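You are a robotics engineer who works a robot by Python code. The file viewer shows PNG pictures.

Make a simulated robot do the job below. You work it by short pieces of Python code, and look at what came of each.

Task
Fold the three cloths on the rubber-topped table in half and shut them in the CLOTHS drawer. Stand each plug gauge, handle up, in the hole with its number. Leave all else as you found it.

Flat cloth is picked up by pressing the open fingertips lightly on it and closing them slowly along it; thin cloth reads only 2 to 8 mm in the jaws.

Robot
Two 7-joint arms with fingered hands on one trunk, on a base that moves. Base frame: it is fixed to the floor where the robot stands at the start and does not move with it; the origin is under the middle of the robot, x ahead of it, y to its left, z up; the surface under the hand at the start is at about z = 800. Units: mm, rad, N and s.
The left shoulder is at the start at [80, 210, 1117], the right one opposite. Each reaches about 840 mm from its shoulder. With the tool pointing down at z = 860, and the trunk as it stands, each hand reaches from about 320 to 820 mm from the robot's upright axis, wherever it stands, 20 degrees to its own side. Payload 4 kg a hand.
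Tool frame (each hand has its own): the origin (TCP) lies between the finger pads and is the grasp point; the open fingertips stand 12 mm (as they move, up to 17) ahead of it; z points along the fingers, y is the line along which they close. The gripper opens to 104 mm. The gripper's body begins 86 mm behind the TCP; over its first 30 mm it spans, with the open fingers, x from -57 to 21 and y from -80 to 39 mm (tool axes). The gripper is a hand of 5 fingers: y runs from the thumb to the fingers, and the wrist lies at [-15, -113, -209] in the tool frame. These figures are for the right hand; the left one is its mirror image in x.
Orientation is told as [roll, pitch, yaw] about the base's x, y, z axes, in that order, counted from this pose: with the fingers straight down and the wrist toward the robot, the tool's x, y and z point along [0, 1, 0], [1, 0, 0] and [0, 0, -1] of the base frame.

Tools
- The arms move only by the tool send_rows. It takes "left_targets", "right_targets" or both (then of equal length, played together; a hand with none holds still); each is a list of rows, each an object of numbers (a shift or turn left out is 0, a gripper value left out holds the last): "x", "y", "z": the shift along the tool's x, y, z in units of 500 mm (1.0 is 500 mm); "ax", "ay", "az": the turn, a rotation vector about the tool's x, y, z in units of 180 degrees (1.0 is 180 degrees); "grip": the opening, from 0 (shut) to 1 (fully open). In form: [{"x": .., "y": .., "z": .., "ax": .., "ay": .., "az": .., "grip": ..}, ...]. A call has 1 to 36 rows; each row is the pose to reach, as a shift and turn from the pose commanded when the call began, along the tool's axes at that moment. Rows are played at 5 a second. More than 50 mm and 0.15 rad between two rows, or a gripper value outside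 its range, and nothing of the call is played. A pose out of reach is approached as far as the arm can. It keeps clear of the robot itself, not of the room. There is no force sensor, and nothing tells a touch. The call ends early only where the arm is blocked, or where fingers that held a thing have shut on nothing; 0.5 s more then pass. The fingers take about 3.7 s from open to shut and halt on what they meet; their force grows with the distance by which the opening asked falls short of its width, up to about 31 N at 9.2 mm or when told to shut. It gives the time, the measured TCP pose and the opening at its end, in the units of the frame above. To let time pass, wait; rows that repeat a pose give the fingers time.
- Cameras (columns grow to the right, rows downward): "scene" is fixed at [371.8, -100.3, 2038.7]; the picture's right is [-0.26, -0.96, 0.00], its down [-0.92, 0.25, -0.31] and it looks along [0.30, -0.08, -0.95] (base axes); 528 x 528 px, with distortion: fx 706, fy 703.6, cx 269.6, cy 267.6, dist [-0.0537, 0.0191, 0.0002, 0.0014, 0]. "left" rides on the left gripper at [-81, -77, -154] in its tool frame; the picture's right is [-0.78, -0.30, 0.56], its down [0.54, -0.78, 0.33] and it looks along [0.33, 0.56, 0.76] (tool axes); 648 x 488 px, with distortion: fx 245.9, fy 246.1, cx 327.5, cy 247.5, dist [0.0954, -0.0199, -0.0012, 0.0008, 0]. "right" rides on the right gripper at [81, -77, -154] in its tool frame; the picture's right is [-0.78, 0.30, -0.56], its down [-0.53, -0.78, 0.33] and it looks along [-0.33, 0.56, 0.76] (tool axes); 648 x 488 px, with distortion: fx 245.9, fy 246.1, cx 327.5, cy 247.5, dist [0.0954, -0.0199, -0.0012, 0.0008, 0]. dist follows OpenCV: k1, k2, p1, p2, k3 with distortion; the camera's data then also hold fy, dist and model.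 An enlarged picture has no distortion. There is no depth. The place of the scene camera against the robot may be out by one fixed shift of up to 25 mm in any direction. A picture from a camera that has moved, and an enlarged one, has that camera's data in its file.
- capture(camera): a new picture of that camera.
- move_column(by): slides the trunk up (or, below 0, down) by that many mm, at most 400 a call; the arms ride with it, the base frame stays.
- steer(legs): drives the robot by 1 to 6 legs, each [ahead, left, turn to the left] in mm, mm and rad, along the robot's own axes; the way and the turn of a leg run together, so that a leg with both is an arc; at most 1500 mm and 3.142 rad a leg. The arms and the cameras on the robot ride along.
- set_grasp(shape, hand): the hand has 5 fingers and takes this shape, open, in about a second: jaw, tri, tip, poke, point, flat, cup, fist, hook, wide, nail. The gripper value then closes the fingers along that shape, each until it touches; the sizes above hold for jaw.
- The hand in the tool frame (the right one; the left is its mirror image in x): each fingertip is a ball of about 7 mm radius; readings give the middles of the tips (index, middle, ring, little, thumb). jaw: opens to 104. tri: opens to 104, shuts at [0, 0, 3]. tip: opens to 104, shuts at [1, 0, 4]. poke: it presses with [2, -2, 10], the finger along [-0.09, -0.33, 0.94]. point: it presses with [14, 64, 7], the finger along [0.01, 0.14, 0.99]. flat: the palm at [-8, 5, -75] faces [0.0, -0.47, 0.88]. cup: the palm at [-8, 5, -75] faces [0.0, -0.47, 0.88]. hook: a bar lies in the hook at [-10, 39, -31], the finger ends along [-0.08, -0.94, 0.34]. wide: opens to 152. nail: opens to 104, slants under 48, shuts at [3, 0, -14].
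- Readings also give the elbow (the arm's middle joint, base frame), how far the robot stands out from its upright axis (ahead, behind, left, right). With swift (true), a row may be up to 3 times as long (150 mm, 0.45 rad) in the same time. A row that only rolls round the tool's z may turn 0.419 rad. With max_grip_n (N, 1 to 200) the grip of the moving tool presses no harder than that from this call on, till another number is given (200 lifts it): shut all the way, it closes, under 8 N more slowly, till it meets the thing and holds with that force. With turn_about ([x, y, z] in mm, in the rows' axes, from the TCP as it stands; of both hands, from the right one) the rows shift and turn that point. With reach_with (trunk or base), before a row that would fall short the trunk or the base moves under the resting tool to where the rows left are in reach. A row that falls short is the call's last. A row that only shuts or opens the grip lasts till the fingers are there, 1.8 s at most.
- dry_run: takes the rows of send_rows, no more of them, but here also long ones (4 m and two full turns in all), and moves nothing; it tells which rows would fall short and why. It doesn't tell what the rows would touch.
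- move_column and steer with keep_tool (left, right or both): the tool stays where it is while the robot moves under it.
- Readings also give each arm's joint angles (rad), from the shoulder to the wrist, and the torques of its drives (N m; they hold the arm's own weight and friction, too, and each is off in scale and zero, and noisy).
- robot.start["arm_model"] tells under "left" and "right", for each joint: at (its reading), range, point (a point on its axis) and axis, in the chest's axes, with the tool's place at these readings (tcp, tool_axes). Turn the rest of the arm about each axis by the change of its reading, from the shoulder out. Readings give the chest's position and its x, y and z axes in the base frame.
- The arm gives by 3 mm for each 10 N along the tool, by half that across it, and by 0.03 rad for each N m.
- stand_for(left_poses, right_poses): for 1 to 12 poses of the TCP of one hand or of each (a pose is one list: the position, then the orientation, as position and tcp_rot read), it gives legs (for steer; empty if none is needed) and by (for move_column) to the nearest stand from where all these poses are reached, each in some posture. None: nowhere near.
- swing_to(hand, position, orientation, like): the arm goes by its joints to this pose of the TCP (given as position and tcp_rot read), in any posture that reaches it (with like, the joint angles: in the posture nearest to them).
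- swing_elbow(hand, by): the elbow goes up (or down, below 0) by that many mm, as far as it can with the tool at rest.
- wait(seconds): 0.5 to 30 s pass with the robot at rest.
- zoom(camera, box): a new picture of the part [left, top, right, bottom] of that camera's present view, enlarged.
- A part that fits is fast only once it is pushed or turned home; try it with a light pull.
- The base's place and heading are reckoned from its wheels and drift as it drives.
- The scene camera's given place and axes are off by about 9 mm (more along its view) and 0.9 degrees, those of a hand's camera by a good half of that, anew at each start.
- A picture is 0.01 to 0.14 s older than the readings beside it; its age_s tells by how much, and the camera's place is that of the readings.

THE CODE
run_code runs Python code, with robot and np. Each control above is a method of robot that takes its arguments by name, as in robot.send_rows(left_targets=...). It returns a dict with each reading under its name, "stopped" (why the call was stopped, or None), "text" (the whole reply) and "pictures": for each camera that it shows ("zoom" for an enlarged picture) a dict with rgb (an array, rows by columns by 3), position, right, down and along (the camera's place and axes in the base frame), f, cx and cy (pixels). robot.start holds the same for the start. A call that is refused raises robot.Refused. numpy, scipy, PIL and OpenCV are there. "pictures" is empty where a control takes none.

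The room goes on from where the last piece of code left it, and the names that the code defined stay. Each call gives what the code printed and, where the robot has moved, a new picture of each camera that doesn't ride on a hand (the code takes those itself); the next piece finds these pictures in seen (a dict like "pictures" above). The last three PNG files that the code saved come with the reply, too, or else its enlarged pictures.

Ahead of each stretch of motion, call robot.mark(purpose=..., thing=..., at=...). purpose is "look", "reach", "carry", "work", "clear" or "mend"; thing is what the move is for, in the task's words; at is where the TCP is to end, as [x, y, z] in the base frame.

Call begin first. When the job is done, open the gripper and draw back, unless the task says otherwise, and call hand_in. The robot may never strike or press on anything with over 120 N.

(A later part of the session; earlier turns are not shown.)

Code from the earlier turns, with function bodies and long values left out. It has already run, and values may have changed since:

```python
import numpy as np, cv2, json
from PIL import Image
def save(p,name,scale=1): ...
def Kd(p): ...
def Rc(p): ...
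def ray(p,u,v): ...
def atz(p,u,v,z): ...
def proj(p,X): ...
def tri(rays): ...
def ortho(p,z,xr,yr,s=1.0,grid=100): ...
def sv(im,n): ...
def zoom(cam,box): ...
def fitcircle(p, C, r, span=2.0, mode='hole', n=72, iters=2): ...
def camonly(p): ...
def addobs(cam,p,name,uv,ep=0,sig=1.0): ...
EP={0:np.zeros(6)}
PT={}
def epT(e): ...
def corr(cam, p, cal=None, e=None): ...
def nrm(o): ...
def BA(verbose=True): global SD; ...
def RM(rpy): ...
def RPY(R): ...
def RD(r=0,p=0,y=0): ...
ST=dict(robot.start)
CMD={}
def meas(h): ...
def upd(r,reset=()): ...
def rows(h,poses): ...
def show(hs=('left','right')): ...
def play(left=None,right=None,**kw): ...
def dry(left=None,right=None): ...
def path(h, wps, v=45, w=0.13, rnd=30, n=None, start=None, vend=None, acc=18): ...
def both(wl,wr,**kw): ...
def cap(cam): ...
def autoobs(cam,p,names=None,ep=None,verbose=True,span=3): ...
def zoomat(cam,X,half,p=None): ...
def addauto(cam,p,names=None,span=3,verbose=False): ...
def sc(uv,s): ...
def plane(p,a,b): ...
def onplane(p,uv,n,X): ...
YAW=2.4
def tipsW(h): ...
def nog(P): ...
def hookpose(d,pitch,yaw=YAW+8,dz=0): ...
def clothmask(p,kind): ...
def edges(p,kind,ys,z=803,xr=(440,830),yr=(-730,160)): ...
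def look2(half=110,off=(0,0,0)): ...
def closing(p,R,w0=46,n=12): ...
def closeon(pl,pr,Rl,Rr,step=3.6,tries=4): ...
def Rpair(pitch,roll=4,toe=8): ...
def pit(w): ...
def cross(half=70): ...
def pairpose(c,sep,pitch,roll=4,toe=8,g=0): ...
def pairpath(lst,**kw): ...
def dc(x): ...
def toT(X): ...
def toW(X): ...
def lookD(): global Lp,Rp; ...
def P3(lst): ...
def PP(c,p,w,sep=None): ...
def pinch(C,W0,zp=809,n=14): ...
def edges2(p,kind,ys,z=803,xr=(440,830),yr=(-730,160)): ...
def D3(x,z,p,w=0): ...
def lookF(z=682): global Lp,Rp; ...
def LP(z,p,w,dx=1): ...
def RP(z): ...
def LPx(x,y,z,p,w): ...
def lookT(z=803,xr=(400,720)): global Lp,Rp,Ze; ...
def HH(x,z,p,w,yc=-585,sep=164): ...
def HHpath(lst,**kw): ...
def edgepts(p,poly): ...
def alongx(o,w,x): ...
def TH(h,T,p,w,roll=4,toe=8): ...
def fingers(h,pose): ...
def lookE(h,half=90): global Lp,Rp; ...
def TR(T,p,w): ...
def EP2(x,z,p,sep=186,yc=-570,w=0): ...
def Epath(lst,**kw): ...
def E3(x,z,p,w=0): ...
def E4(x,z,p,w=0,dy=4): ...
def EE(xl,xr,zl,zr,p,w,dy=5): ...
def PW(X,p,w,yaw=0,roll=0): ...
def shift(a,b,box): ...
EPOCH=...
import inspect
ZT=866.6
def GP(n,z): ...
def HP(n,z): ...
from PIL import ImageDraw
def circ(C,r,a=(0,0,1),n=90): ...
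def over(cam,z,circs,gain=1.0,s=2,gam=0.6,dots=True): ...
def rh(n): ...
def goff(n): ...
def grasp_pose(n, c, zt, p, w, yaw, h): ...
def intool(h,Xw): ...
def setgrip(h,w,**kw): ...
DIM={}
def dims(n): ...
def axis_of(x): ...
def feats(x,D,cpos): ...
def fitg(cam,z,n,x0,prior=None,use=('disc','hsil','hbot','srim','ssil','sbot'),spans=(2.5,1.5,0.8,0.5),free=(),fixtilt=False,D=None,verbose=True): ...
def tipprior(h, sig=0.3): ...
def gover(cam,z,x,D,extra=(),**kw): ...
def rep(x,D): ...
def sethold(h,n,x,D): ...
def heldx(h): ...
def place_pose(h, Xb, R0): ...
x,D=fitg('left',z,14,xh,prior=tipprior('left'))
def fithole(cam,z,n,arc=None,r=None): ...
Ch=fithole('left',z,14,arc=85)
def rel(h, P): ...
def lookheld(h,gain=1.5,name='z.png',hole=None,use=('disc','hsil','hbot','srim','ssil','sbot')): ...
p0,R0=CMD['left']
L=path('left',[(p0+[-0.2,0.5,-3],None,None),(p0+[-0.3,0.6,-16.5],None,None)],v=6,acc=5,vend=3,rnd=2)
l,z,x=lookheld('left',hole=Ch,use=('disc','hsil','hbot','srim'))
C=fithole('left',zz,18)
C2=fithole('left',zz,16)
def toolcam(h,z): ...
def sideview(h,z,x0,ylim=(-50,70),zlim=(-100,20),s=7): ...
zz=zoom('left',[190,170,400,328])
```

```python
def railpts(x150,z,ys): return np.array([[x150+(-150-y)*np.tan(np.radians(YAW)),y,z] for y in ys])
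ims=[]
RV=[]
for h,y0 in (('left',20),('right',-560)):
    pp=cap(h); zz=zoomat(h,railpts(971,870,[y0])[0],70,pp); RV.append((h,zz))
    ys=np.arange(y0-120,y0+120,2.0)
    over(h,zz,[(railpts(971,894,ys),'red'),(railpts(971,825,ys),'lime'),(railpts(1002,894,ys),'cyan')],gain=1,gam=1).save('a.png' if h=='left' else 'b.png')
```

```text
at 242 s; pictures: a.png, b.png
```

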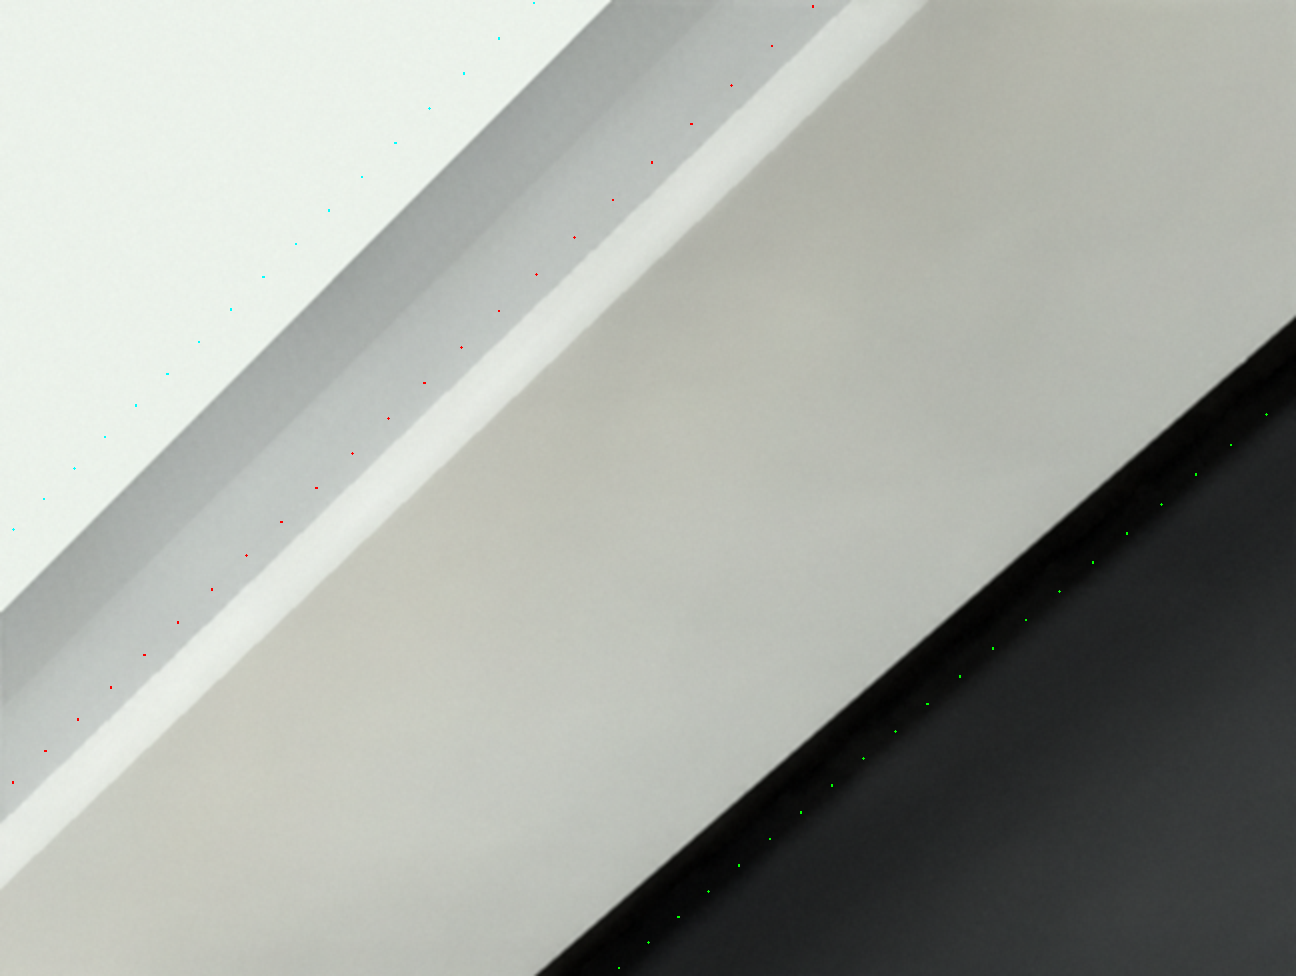

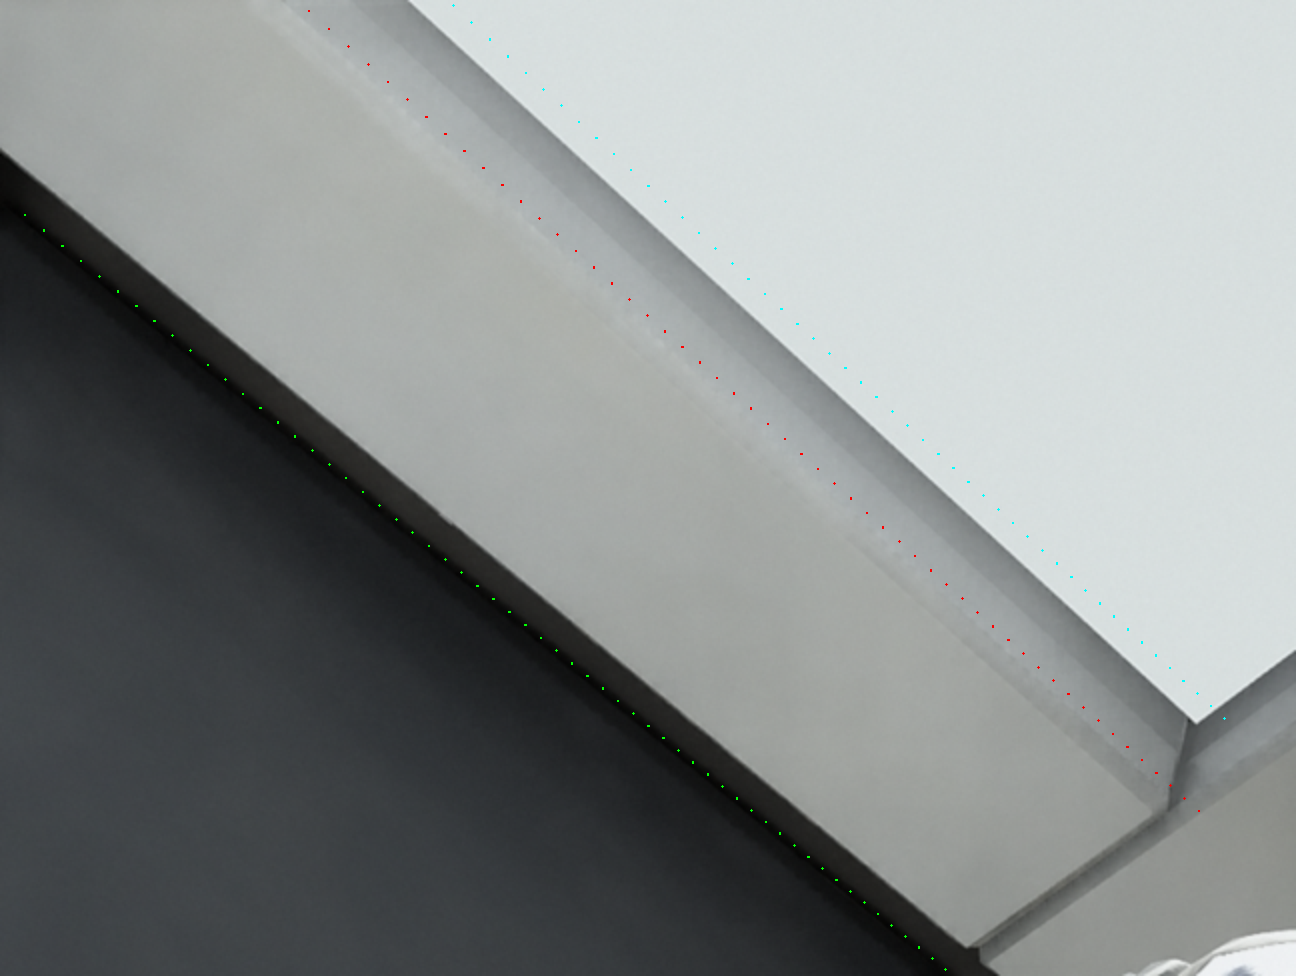

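```python
ps=cap('scene'); q=corr('scene',ps); uv=proj(q,[965,-170,870]); zs_=zoom('scene',[uv[0]-44,uv[1]-44,uv[0]+44,uv[1]+44])
ys=np.arange(-300,-80,2.0)
over('scene',zs_,[(railpts(971,894,ys),'red'),(railpts(971,825,ys),'lime'),(railpts(1002,894,ys),'cyan'),(circ(PT['g18'],7),'red'),(circ(PT['g22'],7.7),'red')],gain=1,gam=1).save('z.png')
```

```text
at 242 s; pictures: z.png
```

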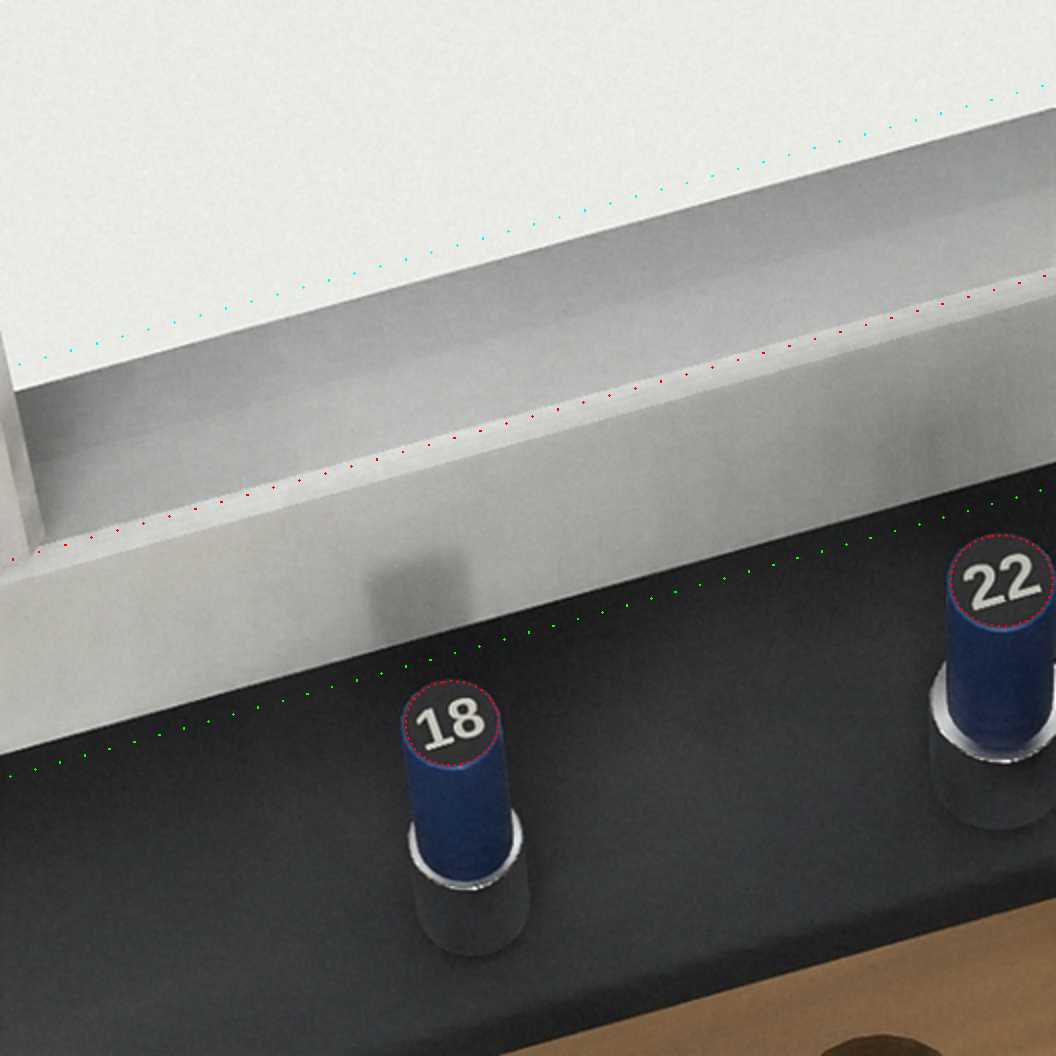

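```python
def linefit(obs):
    A=[];b=[]
    for cam,zz,pts in obs:
        q=corr(cam,zz,e=EP[EPOCH])
        for u,v in pts:
            o,w=ray(q,(u+0.5)/2-0.5,(v+0.5)/2-0.5); d=np.array([-np.sin(np.radians(YAW)),np.cos(np.radians(YAW)),0]); n=np.cross(w,d); n/=np.linalg.norm(n)
            A.append([n[0],n[2]]); b.append(n@o+150*n[1])
    s=np.linalg.lstsq(np.array(A),np.array(b),rcond=None)[0]; return np.round(s,1),np.round(np.array(A)@s-b,1)
zl,zr=RV[0][1],RV[1][1]
print('glass',linefit([('left',zl,[(611,0),(0,612)]),('right',zr,[(407,0),(1195,722)]),('scene',zs_,[(15,391),(1055,107)])]))
print('ch top',linefit([('left',zl,[(849,0),(0,822)]),('scene',zs_,[(46,542),(1055,266)])]))
print('ch bot',linefit([('left',zl,[(931,0),(0,888)]),('scene',zs_,[(0,584),(1055,294)])]))
print('bottom',linefit([('left',zl,[(1296,316),(535,976)]),('right',zr,[(0,150),(968,947)]),('scene',zs_,[(0,754),(1055,462)])]))
```

```text
glass (array([1000.2,  890. ]), array([ 0.1,  0.1, -0. , -0.1,  0. , -0. ]))
ch top (array([974.5, 889.7]), array([-0.1,  0.1, -0.1,  0.1]))
ch bot (array([971.6, 886.4]), array([ 0., -0., -0.,  0.]))
bottom (array([971.4, 832.5]), array([ 0.2,  0.3,  0.1, -0.5, -0.1, -0.1]))
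at 242 s; pictures: none, as the robot has not moved
```

```python
zz=zoom('left',[240,190,380,296]); sideview('left',zz,0.5).save('a.png')
t=toolcam('left',zz); tips=np.array(ST['left_fingertips'])
im=Image.fromarray(((zz['rgb']/255)**0.5*255).astype(np.uint8)).resize((1296,976),Image.BICUBIC); d=ImageDraw.Draw(im)
for tp in tips:
    u,v=(proj(t,tp)+0.5)*2; r_=7*t['f']*2/np.linalg.norm(tp-t['position']); d.ellipse([u-r_,v-r_,u+r_,v+r_],outline='red')
im.save('b.png')
```

```text
at 242 s; pictures: a.png, b.png
```

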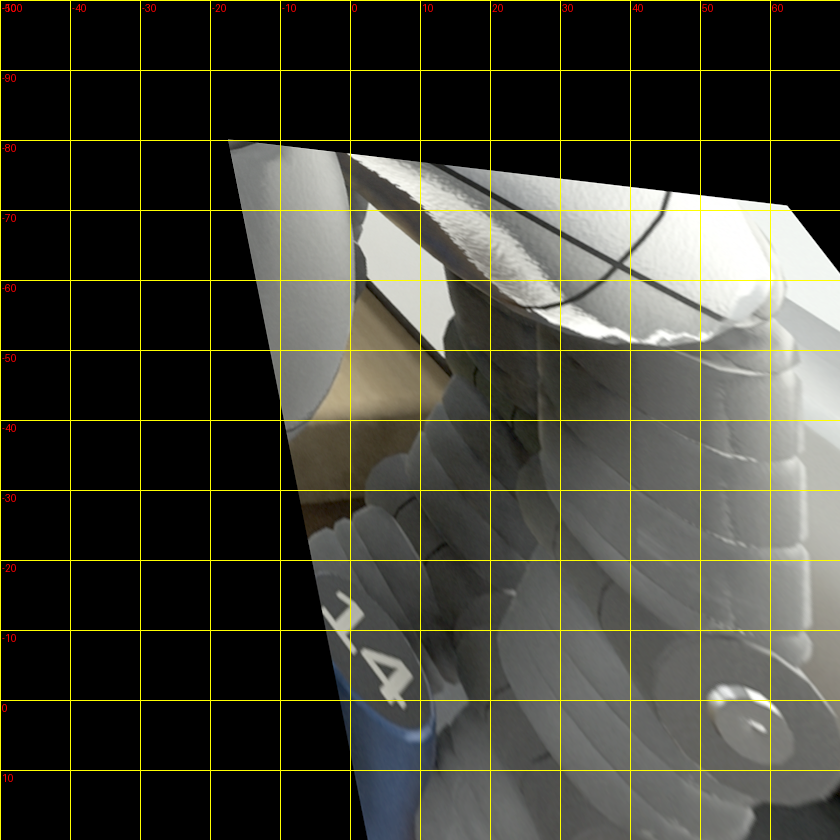

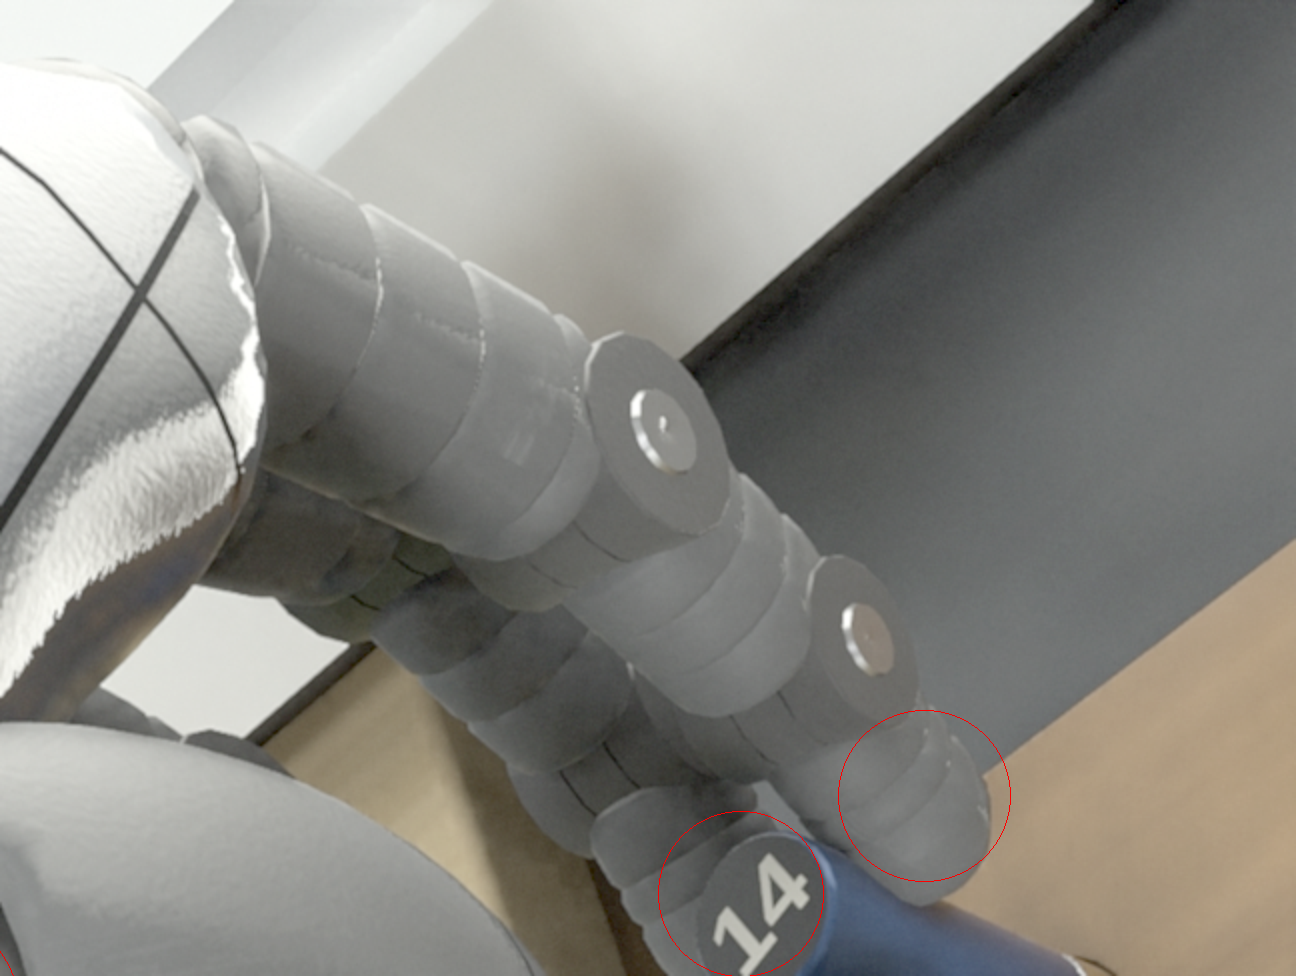

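```python
def release(h,w):
    p0,R0=CMD[h]; return [(p0,R0,w/104)]
robot.mark(purpose='clear',thing='plug gauge 14',at=(CMD['left'][0]+[0,0,35]).tolist())
r=play(left=release('left',20)); show(['left'])
l=cap('left'); z=zoomat('left',HP(14,850),60,l)
x,_=fitg('left',z,14,[Ch[0],Ch[1],879,0,0],use=('disc','hsil','hbot'),fixtilt=True,prior=lambda x:(x[:2]-Ch[:2])/0.3); rep(x,D)
gover('left',z,x,D,gain=1.5).save('a.png')
G=grasp_pose(18,PT['g18'],858.5,-8,18,18,'left')
Hv=(G[0]+[-1,0,24],G[1],G[2])
W=[(CMD['left'][0]+[0,0,42],None,20/104),(toT([890,-135,918]),G[1],18/104),Hv]
L=path('left',W,v=42,acc=14,rnd=18,vend=9); print(len(L),dry(left=L+[G])['text'][:200])
```

```text
left [849.2 128.  867.8] [-0.5 -2.2 -2.6] w 20.2 err [-1.  -0.   0.8] q [-0.19, 0.78, 0.92, 1.16, -0.12, -1.18, -0.79] elb [502.0, -44.0, 1025.0]
t 243.5 stopped None base [235.4, -215.4, 0.05] chest [237.3, -214.2, 1246.5]
{'disc': (31, 0.06), 'hsil': (72, 0.0), 'hbot': (8, -0.05)}
top [859.94, 121.59, 879.2] bot [859.94, 121.59, 813.4] tilt deg [0.0, -0.0]
12 every row is in reach
left fingertips at the last pose, as now bent (base frame): [[950.0, -146.0, 861.0], [944.0, -130.0, 862.0], [909.0, -125.0, 919.0], [903.0, -116.0, 922.0], [915.0, -150.0, 857.0
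at 244 s; pictures: scene, a.png
```

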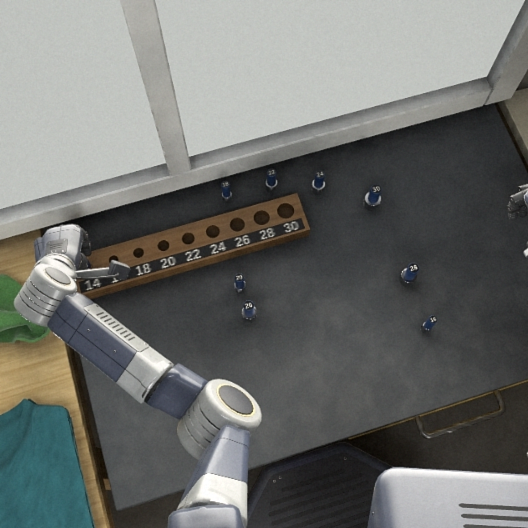

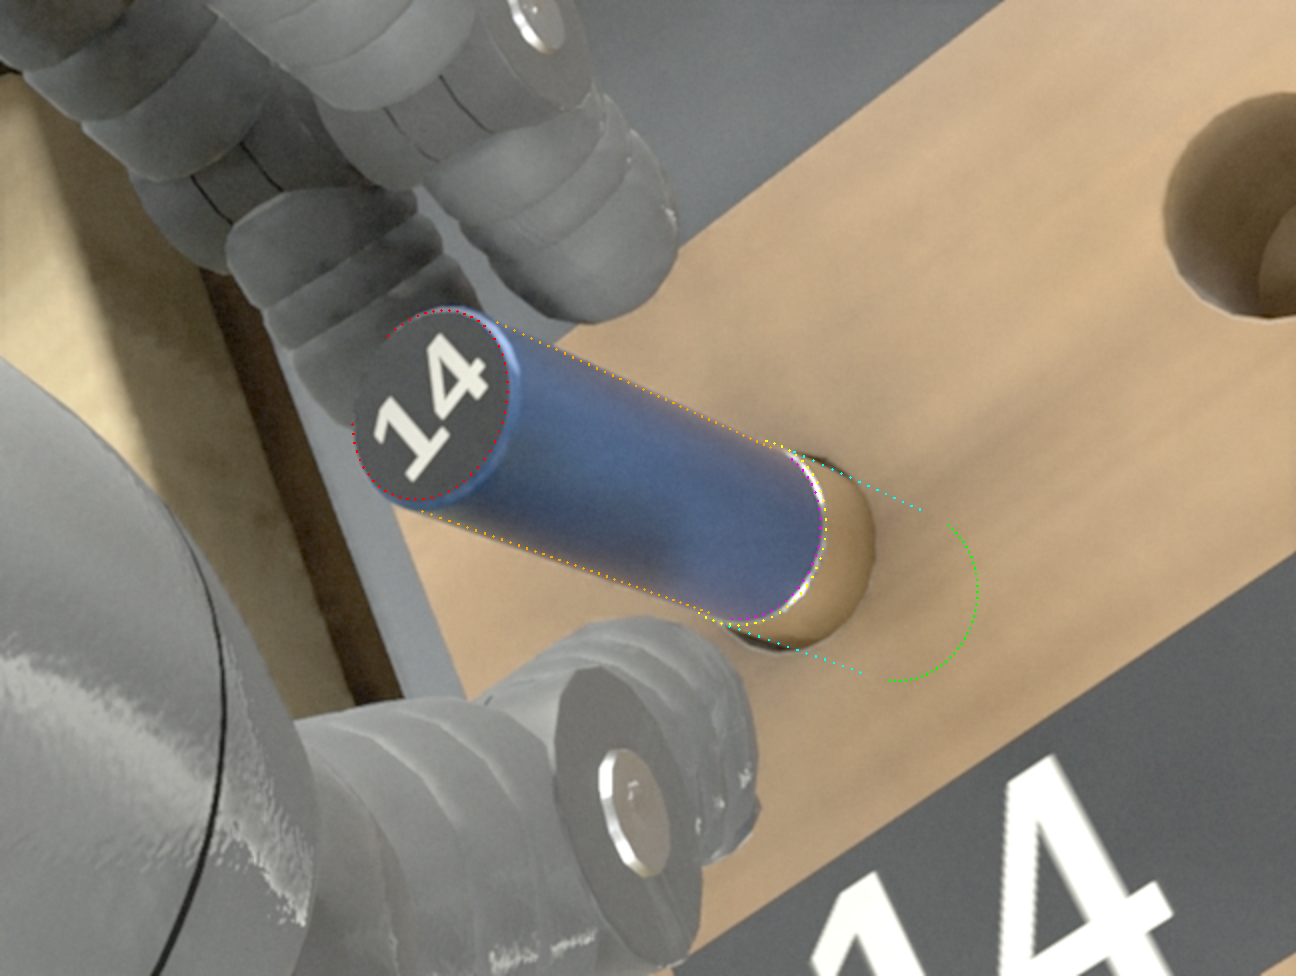

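```python
robot.mark(purpose='reach',thing='plug gauge 18',at=G[0].tolist())
play(left=L); show(['left']); print(ST['left_fingertips'])
def lookstand(h,n,name='z.png',gain=2):
    l=cap(h); z=zoomat(h,GP(n,838),56 if n<24 else 62,l); g=PT['g%d'%n]
    x,D=fitg(h,z,n,[g[0],g[1],ZT,0,0],fixtilt=True,prior=lambda x:np.array([(x[2]-ZT)/0.01]),free=('rd','rh','Lh','L'),spans=(2,1.2,0.8,0.5,0.5))
    print('d',np.round(x[:2]-g[:2],2).tolist(),{k:round(v,2) for k,v in D.items()})
    gover(h,z,x,D,gain=gain).save(name); return l,z,x,D
l,z,x,D=lookstand('left',18); save(l,'left.png',1.5)
```

```text
left [ 929.9 -144.6  886.6] [ 0.1 -8.  20.3] w 18.2 err [-0.8 -1.1  1.3] q [-0.67, 0.97, 0.76, 0.75, -1.04, -0.89, 0.65] elb [491.0, -150.0, 1065.0]
t 246.4 stopped None base [235.4, -215.4, 0.05] chest [237.4, -215.2, 1246.4]
[[-9.7, 16.3, 4.1], [7.5, 16.6, 3.8], [24.4, -7.2, -56.2], [36.1, -7.6, -61.7], [-0.3, -17.1, 3.4]]
Traceback (most recent call last):
  File "code107", line 8, in <module>
    l,z,x,D=lookstand('left',18); save(l,'left.png',1.5)
            ~~~~~~~~~^^^^^^^^^^^
  File "code107", line 5, in lookstand
    x,D=fitg(h,z,n,[g[0],g[1],ZT,0,0],fixtilt=True,prior=lambda x:np.array([(x[2]-ZT)/0.01]),free=('rd','rh','Lh','L'),spans=(2,1.2,0.8,0.5,0.5))
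        ~~~~^^^^^^^^^^^^^^^^^^^^^^^^^^^^^^^^^^^^^^^^^^^^^^^^^^^^^^^^^^^^^^^^^^^^^^^^^^^^^^^^^^^^^^^^^^^^^^^^^^^^^^^^^^^^^^^^^^^^^^^^^^^^^^^^^^^^^
  File "code95", line 53, in fitg
    x=least_squares(res,x,x_scale=[1,1,1,.02,.02]+[1]*len(free)).x
      ~~~~~~~~~~~~~^^^^^^^^^^^^^^^^^^^^^^^^^^^^^^^^^^^^^^^^^^^^^
  File "code95", line 47, in res
    out={name:(((proj(q,P)-E[name][0])*E[name][1]).sum(1)/E[name][2])[E[name][3]] for name,P,N in feats(x,mk(x),cpos) if name in E}
                 ~~~~~~~~~^~~~~~~~~~~
ValueError: operands could not be broadcast together with shapes (32,2) (30,2)
at 246 s; pictures: scene, 540_zoom.png
```

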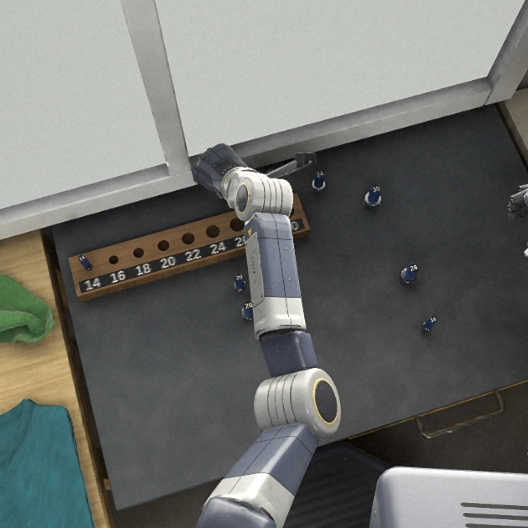

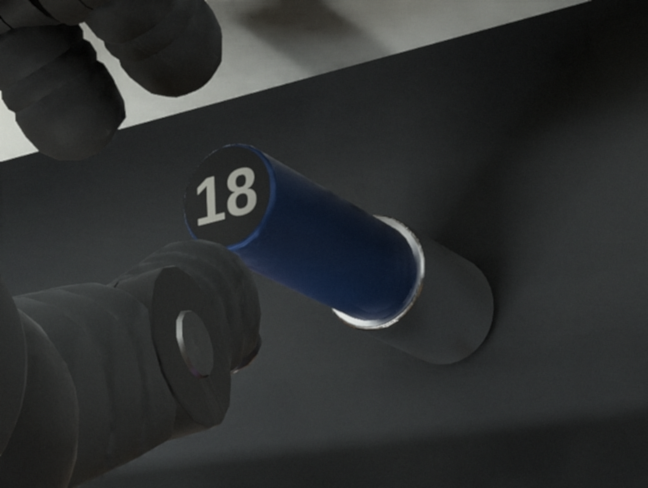

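```python
src=inspect.getsource(feats).replace("np.arange(3,D['Lh']-1,1.0)","np.linspace(3,D['Lh']-1,37)").replace("np.arange(D['Lh']+2,D['L']-1,1.5)","np.linspace(D['Lh']+2,D['L']-1,15)").replace("ring(D['Lh'],D['rs'],","ring(D['Lh'],D.get('rr',D['rs']),")
exec(src)
src=inspect.getsource(fitg).replace("'srim':np.abs(g)","'srim':-g"); exec(src)
def dims(n): return dict(DIM.get(n,dict(rd=6.2+(n-14)*0.19,rh=6.55+(n-14)*0.19,Lh=40.3,L=65.8,rs=n/2,rr=n/2-0.2)))
def lookstand(h,n,name='z.png',gain=2):
    l=cap(h); z=zoomat(h,GP(n,838),56 if n<24 else 62,l); g=PT['g%d'%n]
    x,D=fitg(h,z,n,[g[0],g[1],ZT,0,0],fixtilt=True,prior=lambda x:np.array([(x[2]-ZT)/0.01]),free=('rd','rh','Lh','L')+(('rr',) if n>16 else ()),spans=(2,1.2,0.8,0.5,0.5))
    print('d',np.round(x[:2]-g[:2],2).tolist(),{k:round(float(v),2) for k,v in D.items()})
    gover(h,z,x,D,gain=gain).save(name); return l,z,x,D
l,z,x,D=lookstand('left',18); save(l,'left.png',1.5)
```

```text
{'disc': (38, 0.01), 'hsil': (50, -0.02), 'hbot': (11, 0.1), 'srim': (33, 0.02), 'ssil': (19, -0.01), 'sbot': (38, 0.0)}
d [-0.45, -0.26] {'rd': 6.85, 'rh': 7.33, 'Lh': 40.65, 'L': 64.47, 'rs': 9.0, 'rr': 8.77}
at 246 s; pictures: z.png, left.png
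```

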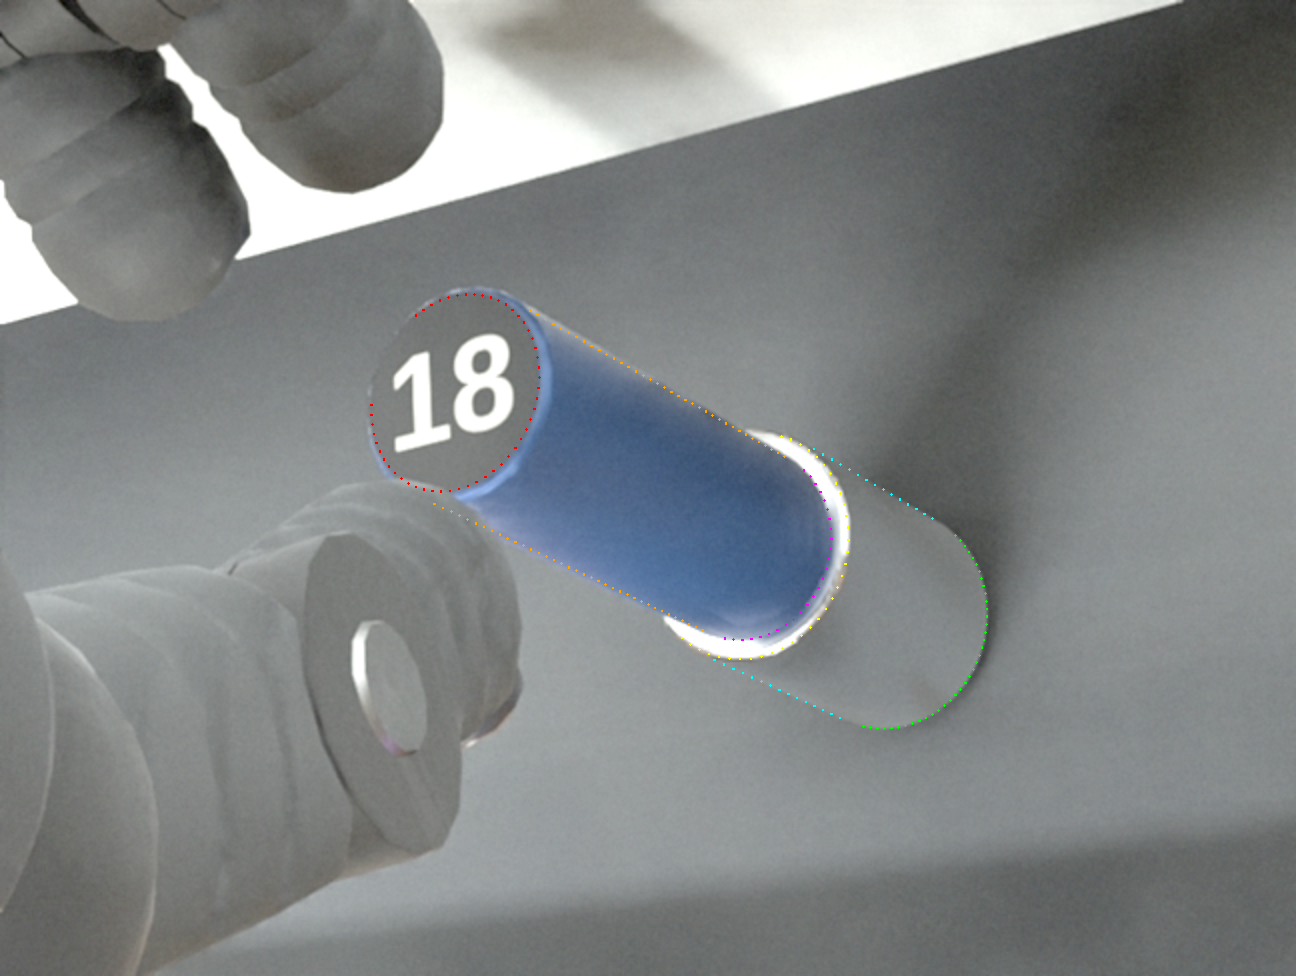

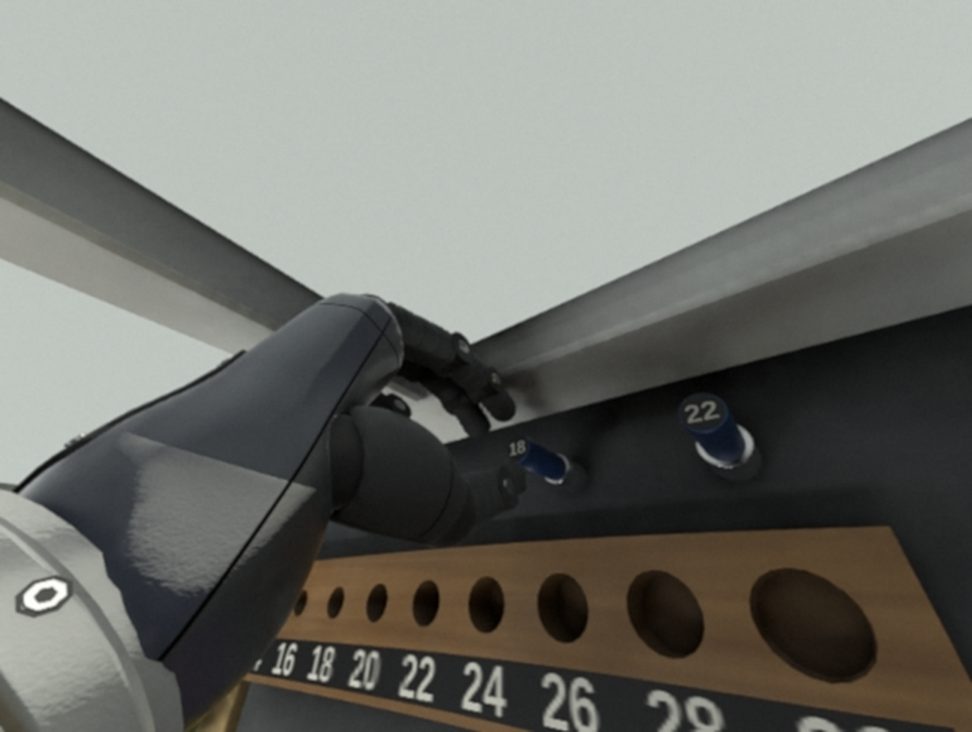

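```python
DIM[18]=D; c=x[:2].copy()
BIAS={'left':np.array([-1.0,-0.3,0.6]),'right':np.array([-0.8,0,0.5])}
def descend(h,n,c,zt,p,yaw):
    tp=np.array(ST[h+'_fingertips']); d=DIM[n]['rh']+7; hs=abs(tp[0,0]-tp[1,0])/2
    o=np.array([(tp[0,0]+tp[1,0])/4+tp[4,0]/2,(d-np.sqrt(d*d-hs*hs))/2+((tp[0,1]+tp[1,1])/2+tp[4,1])/2,3.4])
    R=RD(0,p,YAW+yaw); X=toT([c[0],c[1],zt])-R@o-BIAS[h]
    p0=CMD[h][0]; L=path(h,[(np.array([X[0],X[1],p0[2]-7]),R,None),(X,R,None)],v=12,acc=8,vend=5,rnd=3)
    play(**{h:nog(L)}); show([h]); print('want',np.round(o,2),'is',np.round(intool(h,[*c,zt]),2),ST[h+'_fingertips'])
descend('left',18,c,858.5,-8,18)
l=cap('left'); z=zoomat('left',GP(18,838),62,l)
x,_=fitg('left',z,18,[*c,ZT,0,0],prior=lambda x:np.array([(x[2]-ZT)/0.01])); rep(x,D); print(x[:2]-c)
gover('left',z,x,D,gain=2).save('z.png')
```

```text
left [ 929.6 -144.   866.1] [ 0.  -8.8 20.5] w 16.8 err [-2.2 -0.8  5.3] q [-0.65, 0.95, 0.74, 0.69, -1.07, -0.83, 0.72] elb [490.0, -143.0, 1060.0]
t 247.6 stopped None base [235.2, -215.4, 0.05] chest [234.5, -215.5, 1246.5]
want [-0.7  1.1  3.4] is [-0.7  1.7  8.2] [[-9.7, 16.3, 4.1], [8.7, 13.0, 2.7], [24.4, -7.2, -56.2], [36.1, -7.6, -61.7], [-0.3, -17.1, 3.4]]
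{'disc': (42, 0.0), 'hsil': (45, 0.07), 'hbot': (14, 0.02), 'srim': (32, 0.01), 'ssil': (17, -0.01), 'sbot': (38, 0.01)}
top [938.02, -150.63, 866.6] bot [938.1, -150.63, 802.13] tilt deg [-0.07, -0.01]
[-0.9 -0.2]
at 248 s; pictures: scene, z.png
```

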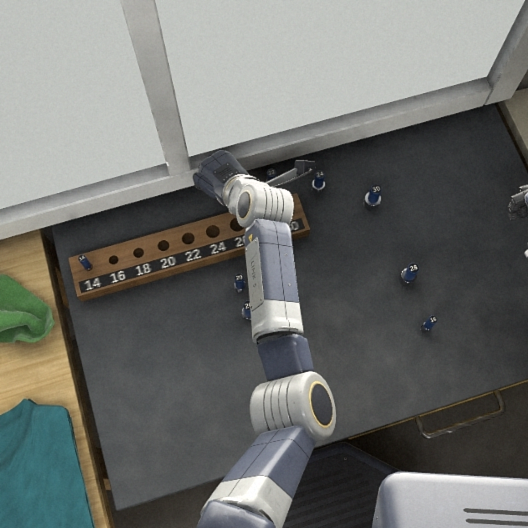

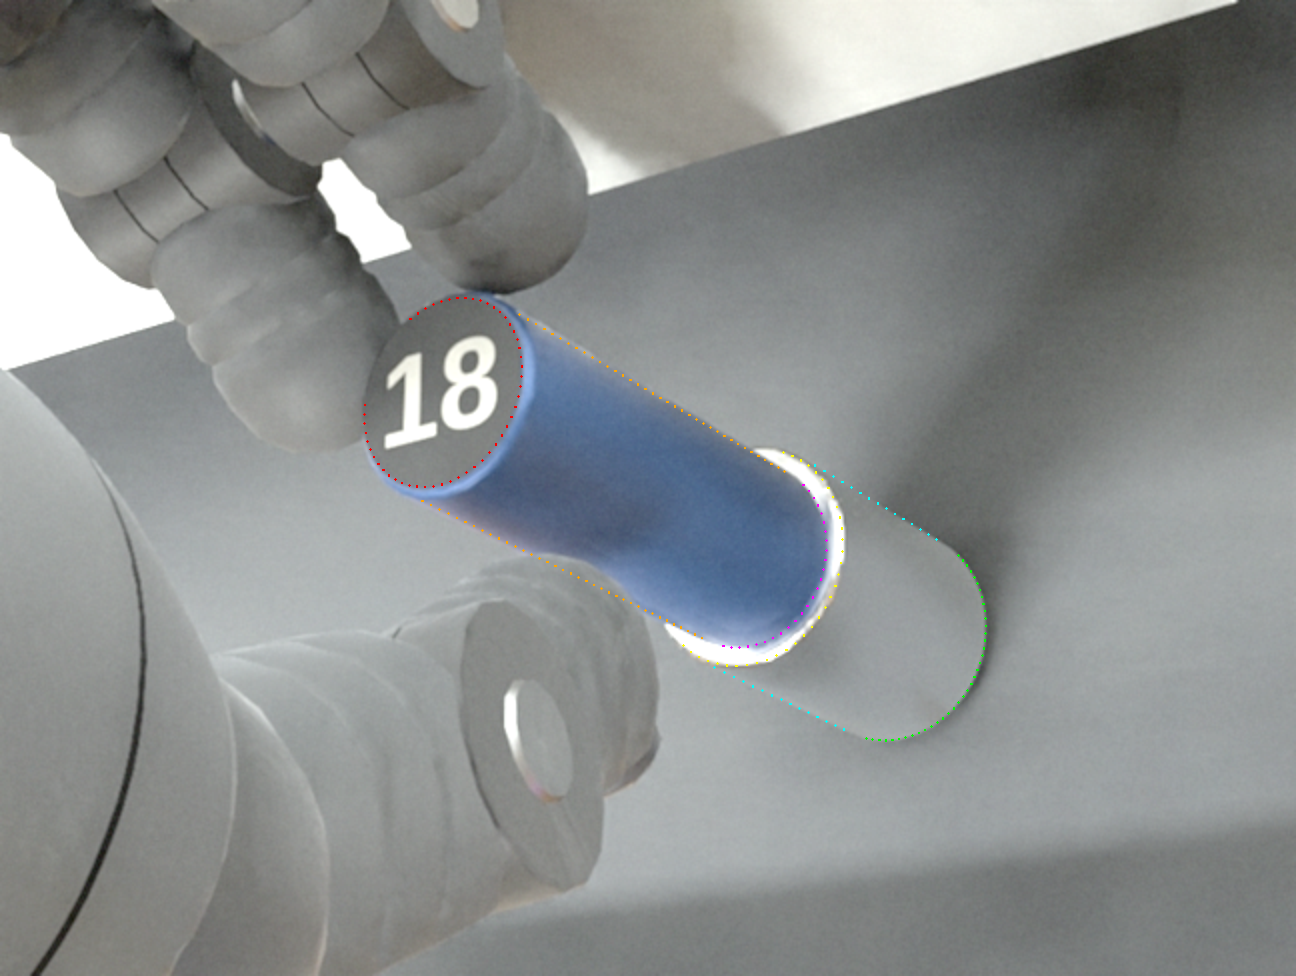

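```python
o=np.array([-0.7,1.2,3.4])
def gp(p,zt,yaw=18):
    R=RD(0,p,YAW+yaw); return (toT([c[0],c[1],zt])-R@o-BIAS['left'],R,None)
W=[gp(-13,863),gp(-20,861),gp(-20,856.5)]
L=path('left',W,v=6,acc=5,vend=3,w=0.05,rnd=3); print(len(L),dry(left=nog(L))['text'][:100])
robot.mark(purpose='mend',thing='plug gauge 18',at=W[-1][0].tolist())
play(left=nog(L)); show(['left']); print('is',np.round(intool('left',[*c,856.5]),2),ST['left_fingertips'],ST['left_joint torques'])
l=cap('left'); z=zoomat('left',GP(18,838),62,l)
x,_=fitg('left',z,18,[*c,ZT,0,0],prior=lambda x:np.array([(x[2]-ZT)/0.01])); rep(x,D); print(x[:2]-c)
gover('left',z,x,D,gain=2).save('z.png')
```

```text
7 every row is in reach
left fingertips at the last pose, as now bent (base frame): [[949.0, -146.0, 8
left [ 930.5 -144.   859.2] [  0.1 -19.9  20.3] w 18.2 err [-0.7 -0.5  0.8] q [-0.7, 0.81, 0.65, 0.77, -1.22, -0.72, 0.96] elb [461.0, -135.0, 1029.0]
t 249.6 stopped None base [235.4, -215.4, 0.05] chest [237.5, -215.2, 1246.4]
is [-0.4  0.9  3.5] [[-9.7, 16.3, 4.1], [9.2, 16.9, 3.4], [24.4, -7.2, -56.2], [36.1, -7.6, -61.7], [-0.3, -17.1, 3.4]] [0.5, 13.68, -2.21, 6.36, -0.44, 0.66, 0.02]
{'disc': (33, 0.01), 'hsil': (34, 0.06), 'hbot': (11, 0.03), 'srim': (29, 0.03), 'ssil': (19, -0.01), 'sbot': (38, 0.02)}
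top [937.82, -150.23, 866.6] bot [937.75, -150.32, 802.13] tilt deg [0.06, 0.08]
[-1.1  0.2]
at 250 s; pictures: scene, z.png
```

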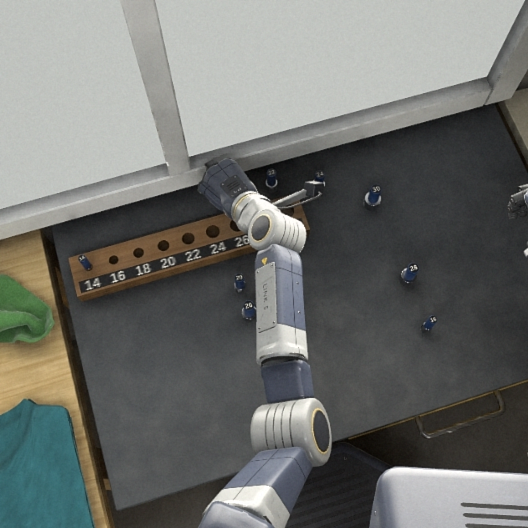

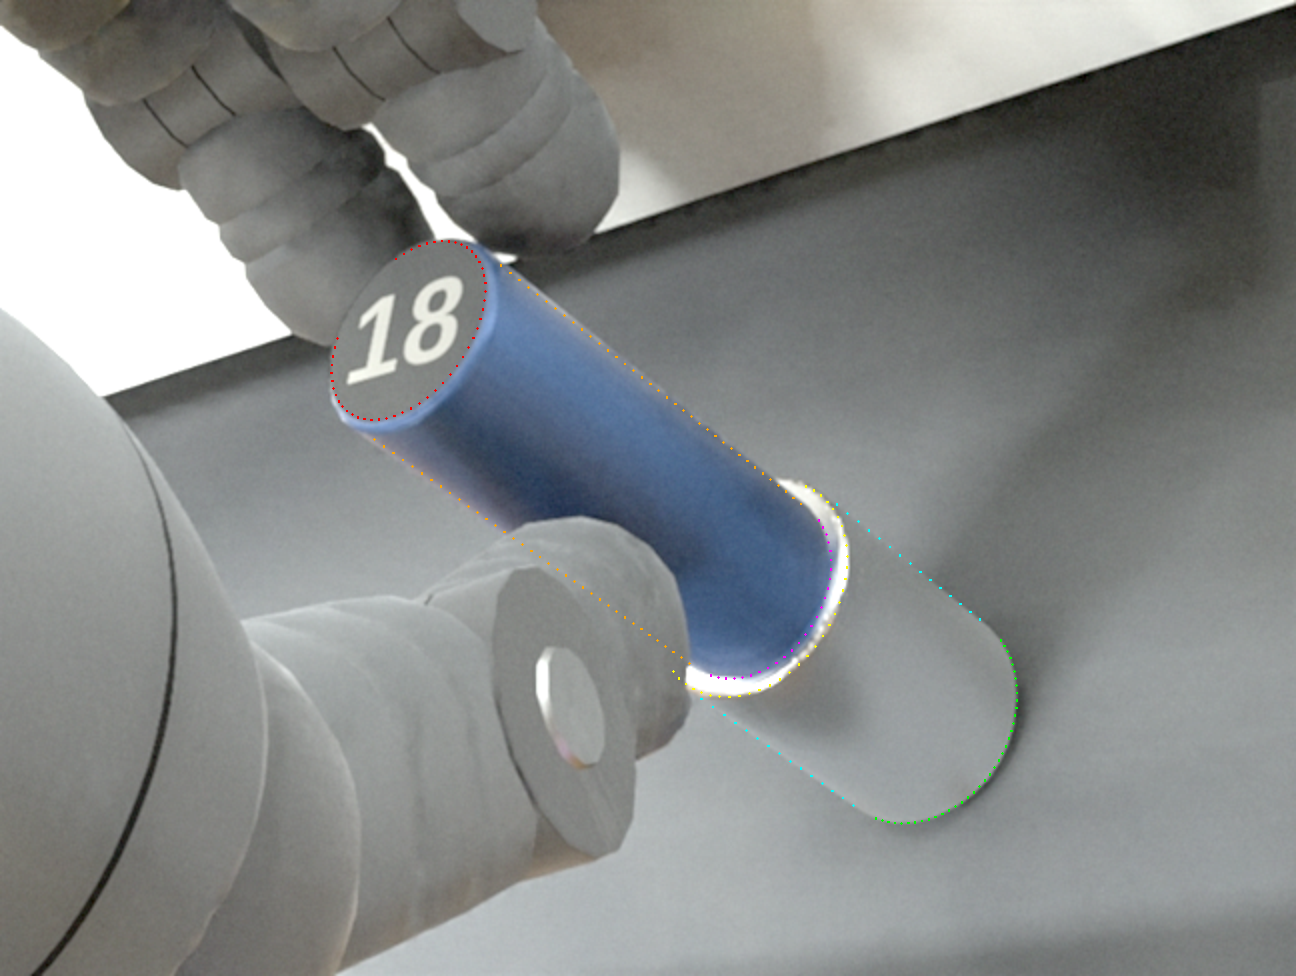

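```python
robot.mark(purpose='reach',thing='plug gauge 18',at=(CMD['left'][0]+[-1.2,0,0]).tolist())
p0,R0=CMD['left']; p1=p0+[-1.2,-0.1,-0.5]
play(left=[(p1,R0,None),(p1,R0,0.0)],max_grip_n=10); show(['left']); print(ST['left_fingertips'])
l=cap('left'); z=zoomat('left',GP(18,838),66,l)
over('left',z,[(circ([*x[:2],ZT],D['rd']),'red'),(circ([*x[:2],ZT-D['L']],9),'lime')],gain=2).save('z.png')
```

```text
left [ 929.1 -144.3  858.3] [  0.1 -19.8  20.3] w 9.2 err [-0.9 -0.7  0.4] q [-0.7, 0.81, 0.65, 0.77, -1.22, -0.72, 0.96] elb [460.0, -135.0, 1028.0]
t 251.1 stopped None base [235.3, -215.4, 0.05] chest [237.3, -215.2, 1246.4]
[[-8.9, 11.6, 4.1], [7.9, 10.7, 2.7], [25.2, -7.1, -61.1], [35.4, -7.5, -66.5], [0.1, -10.8, 2.3]]
at 251 s; pictures: scene, z.png
```

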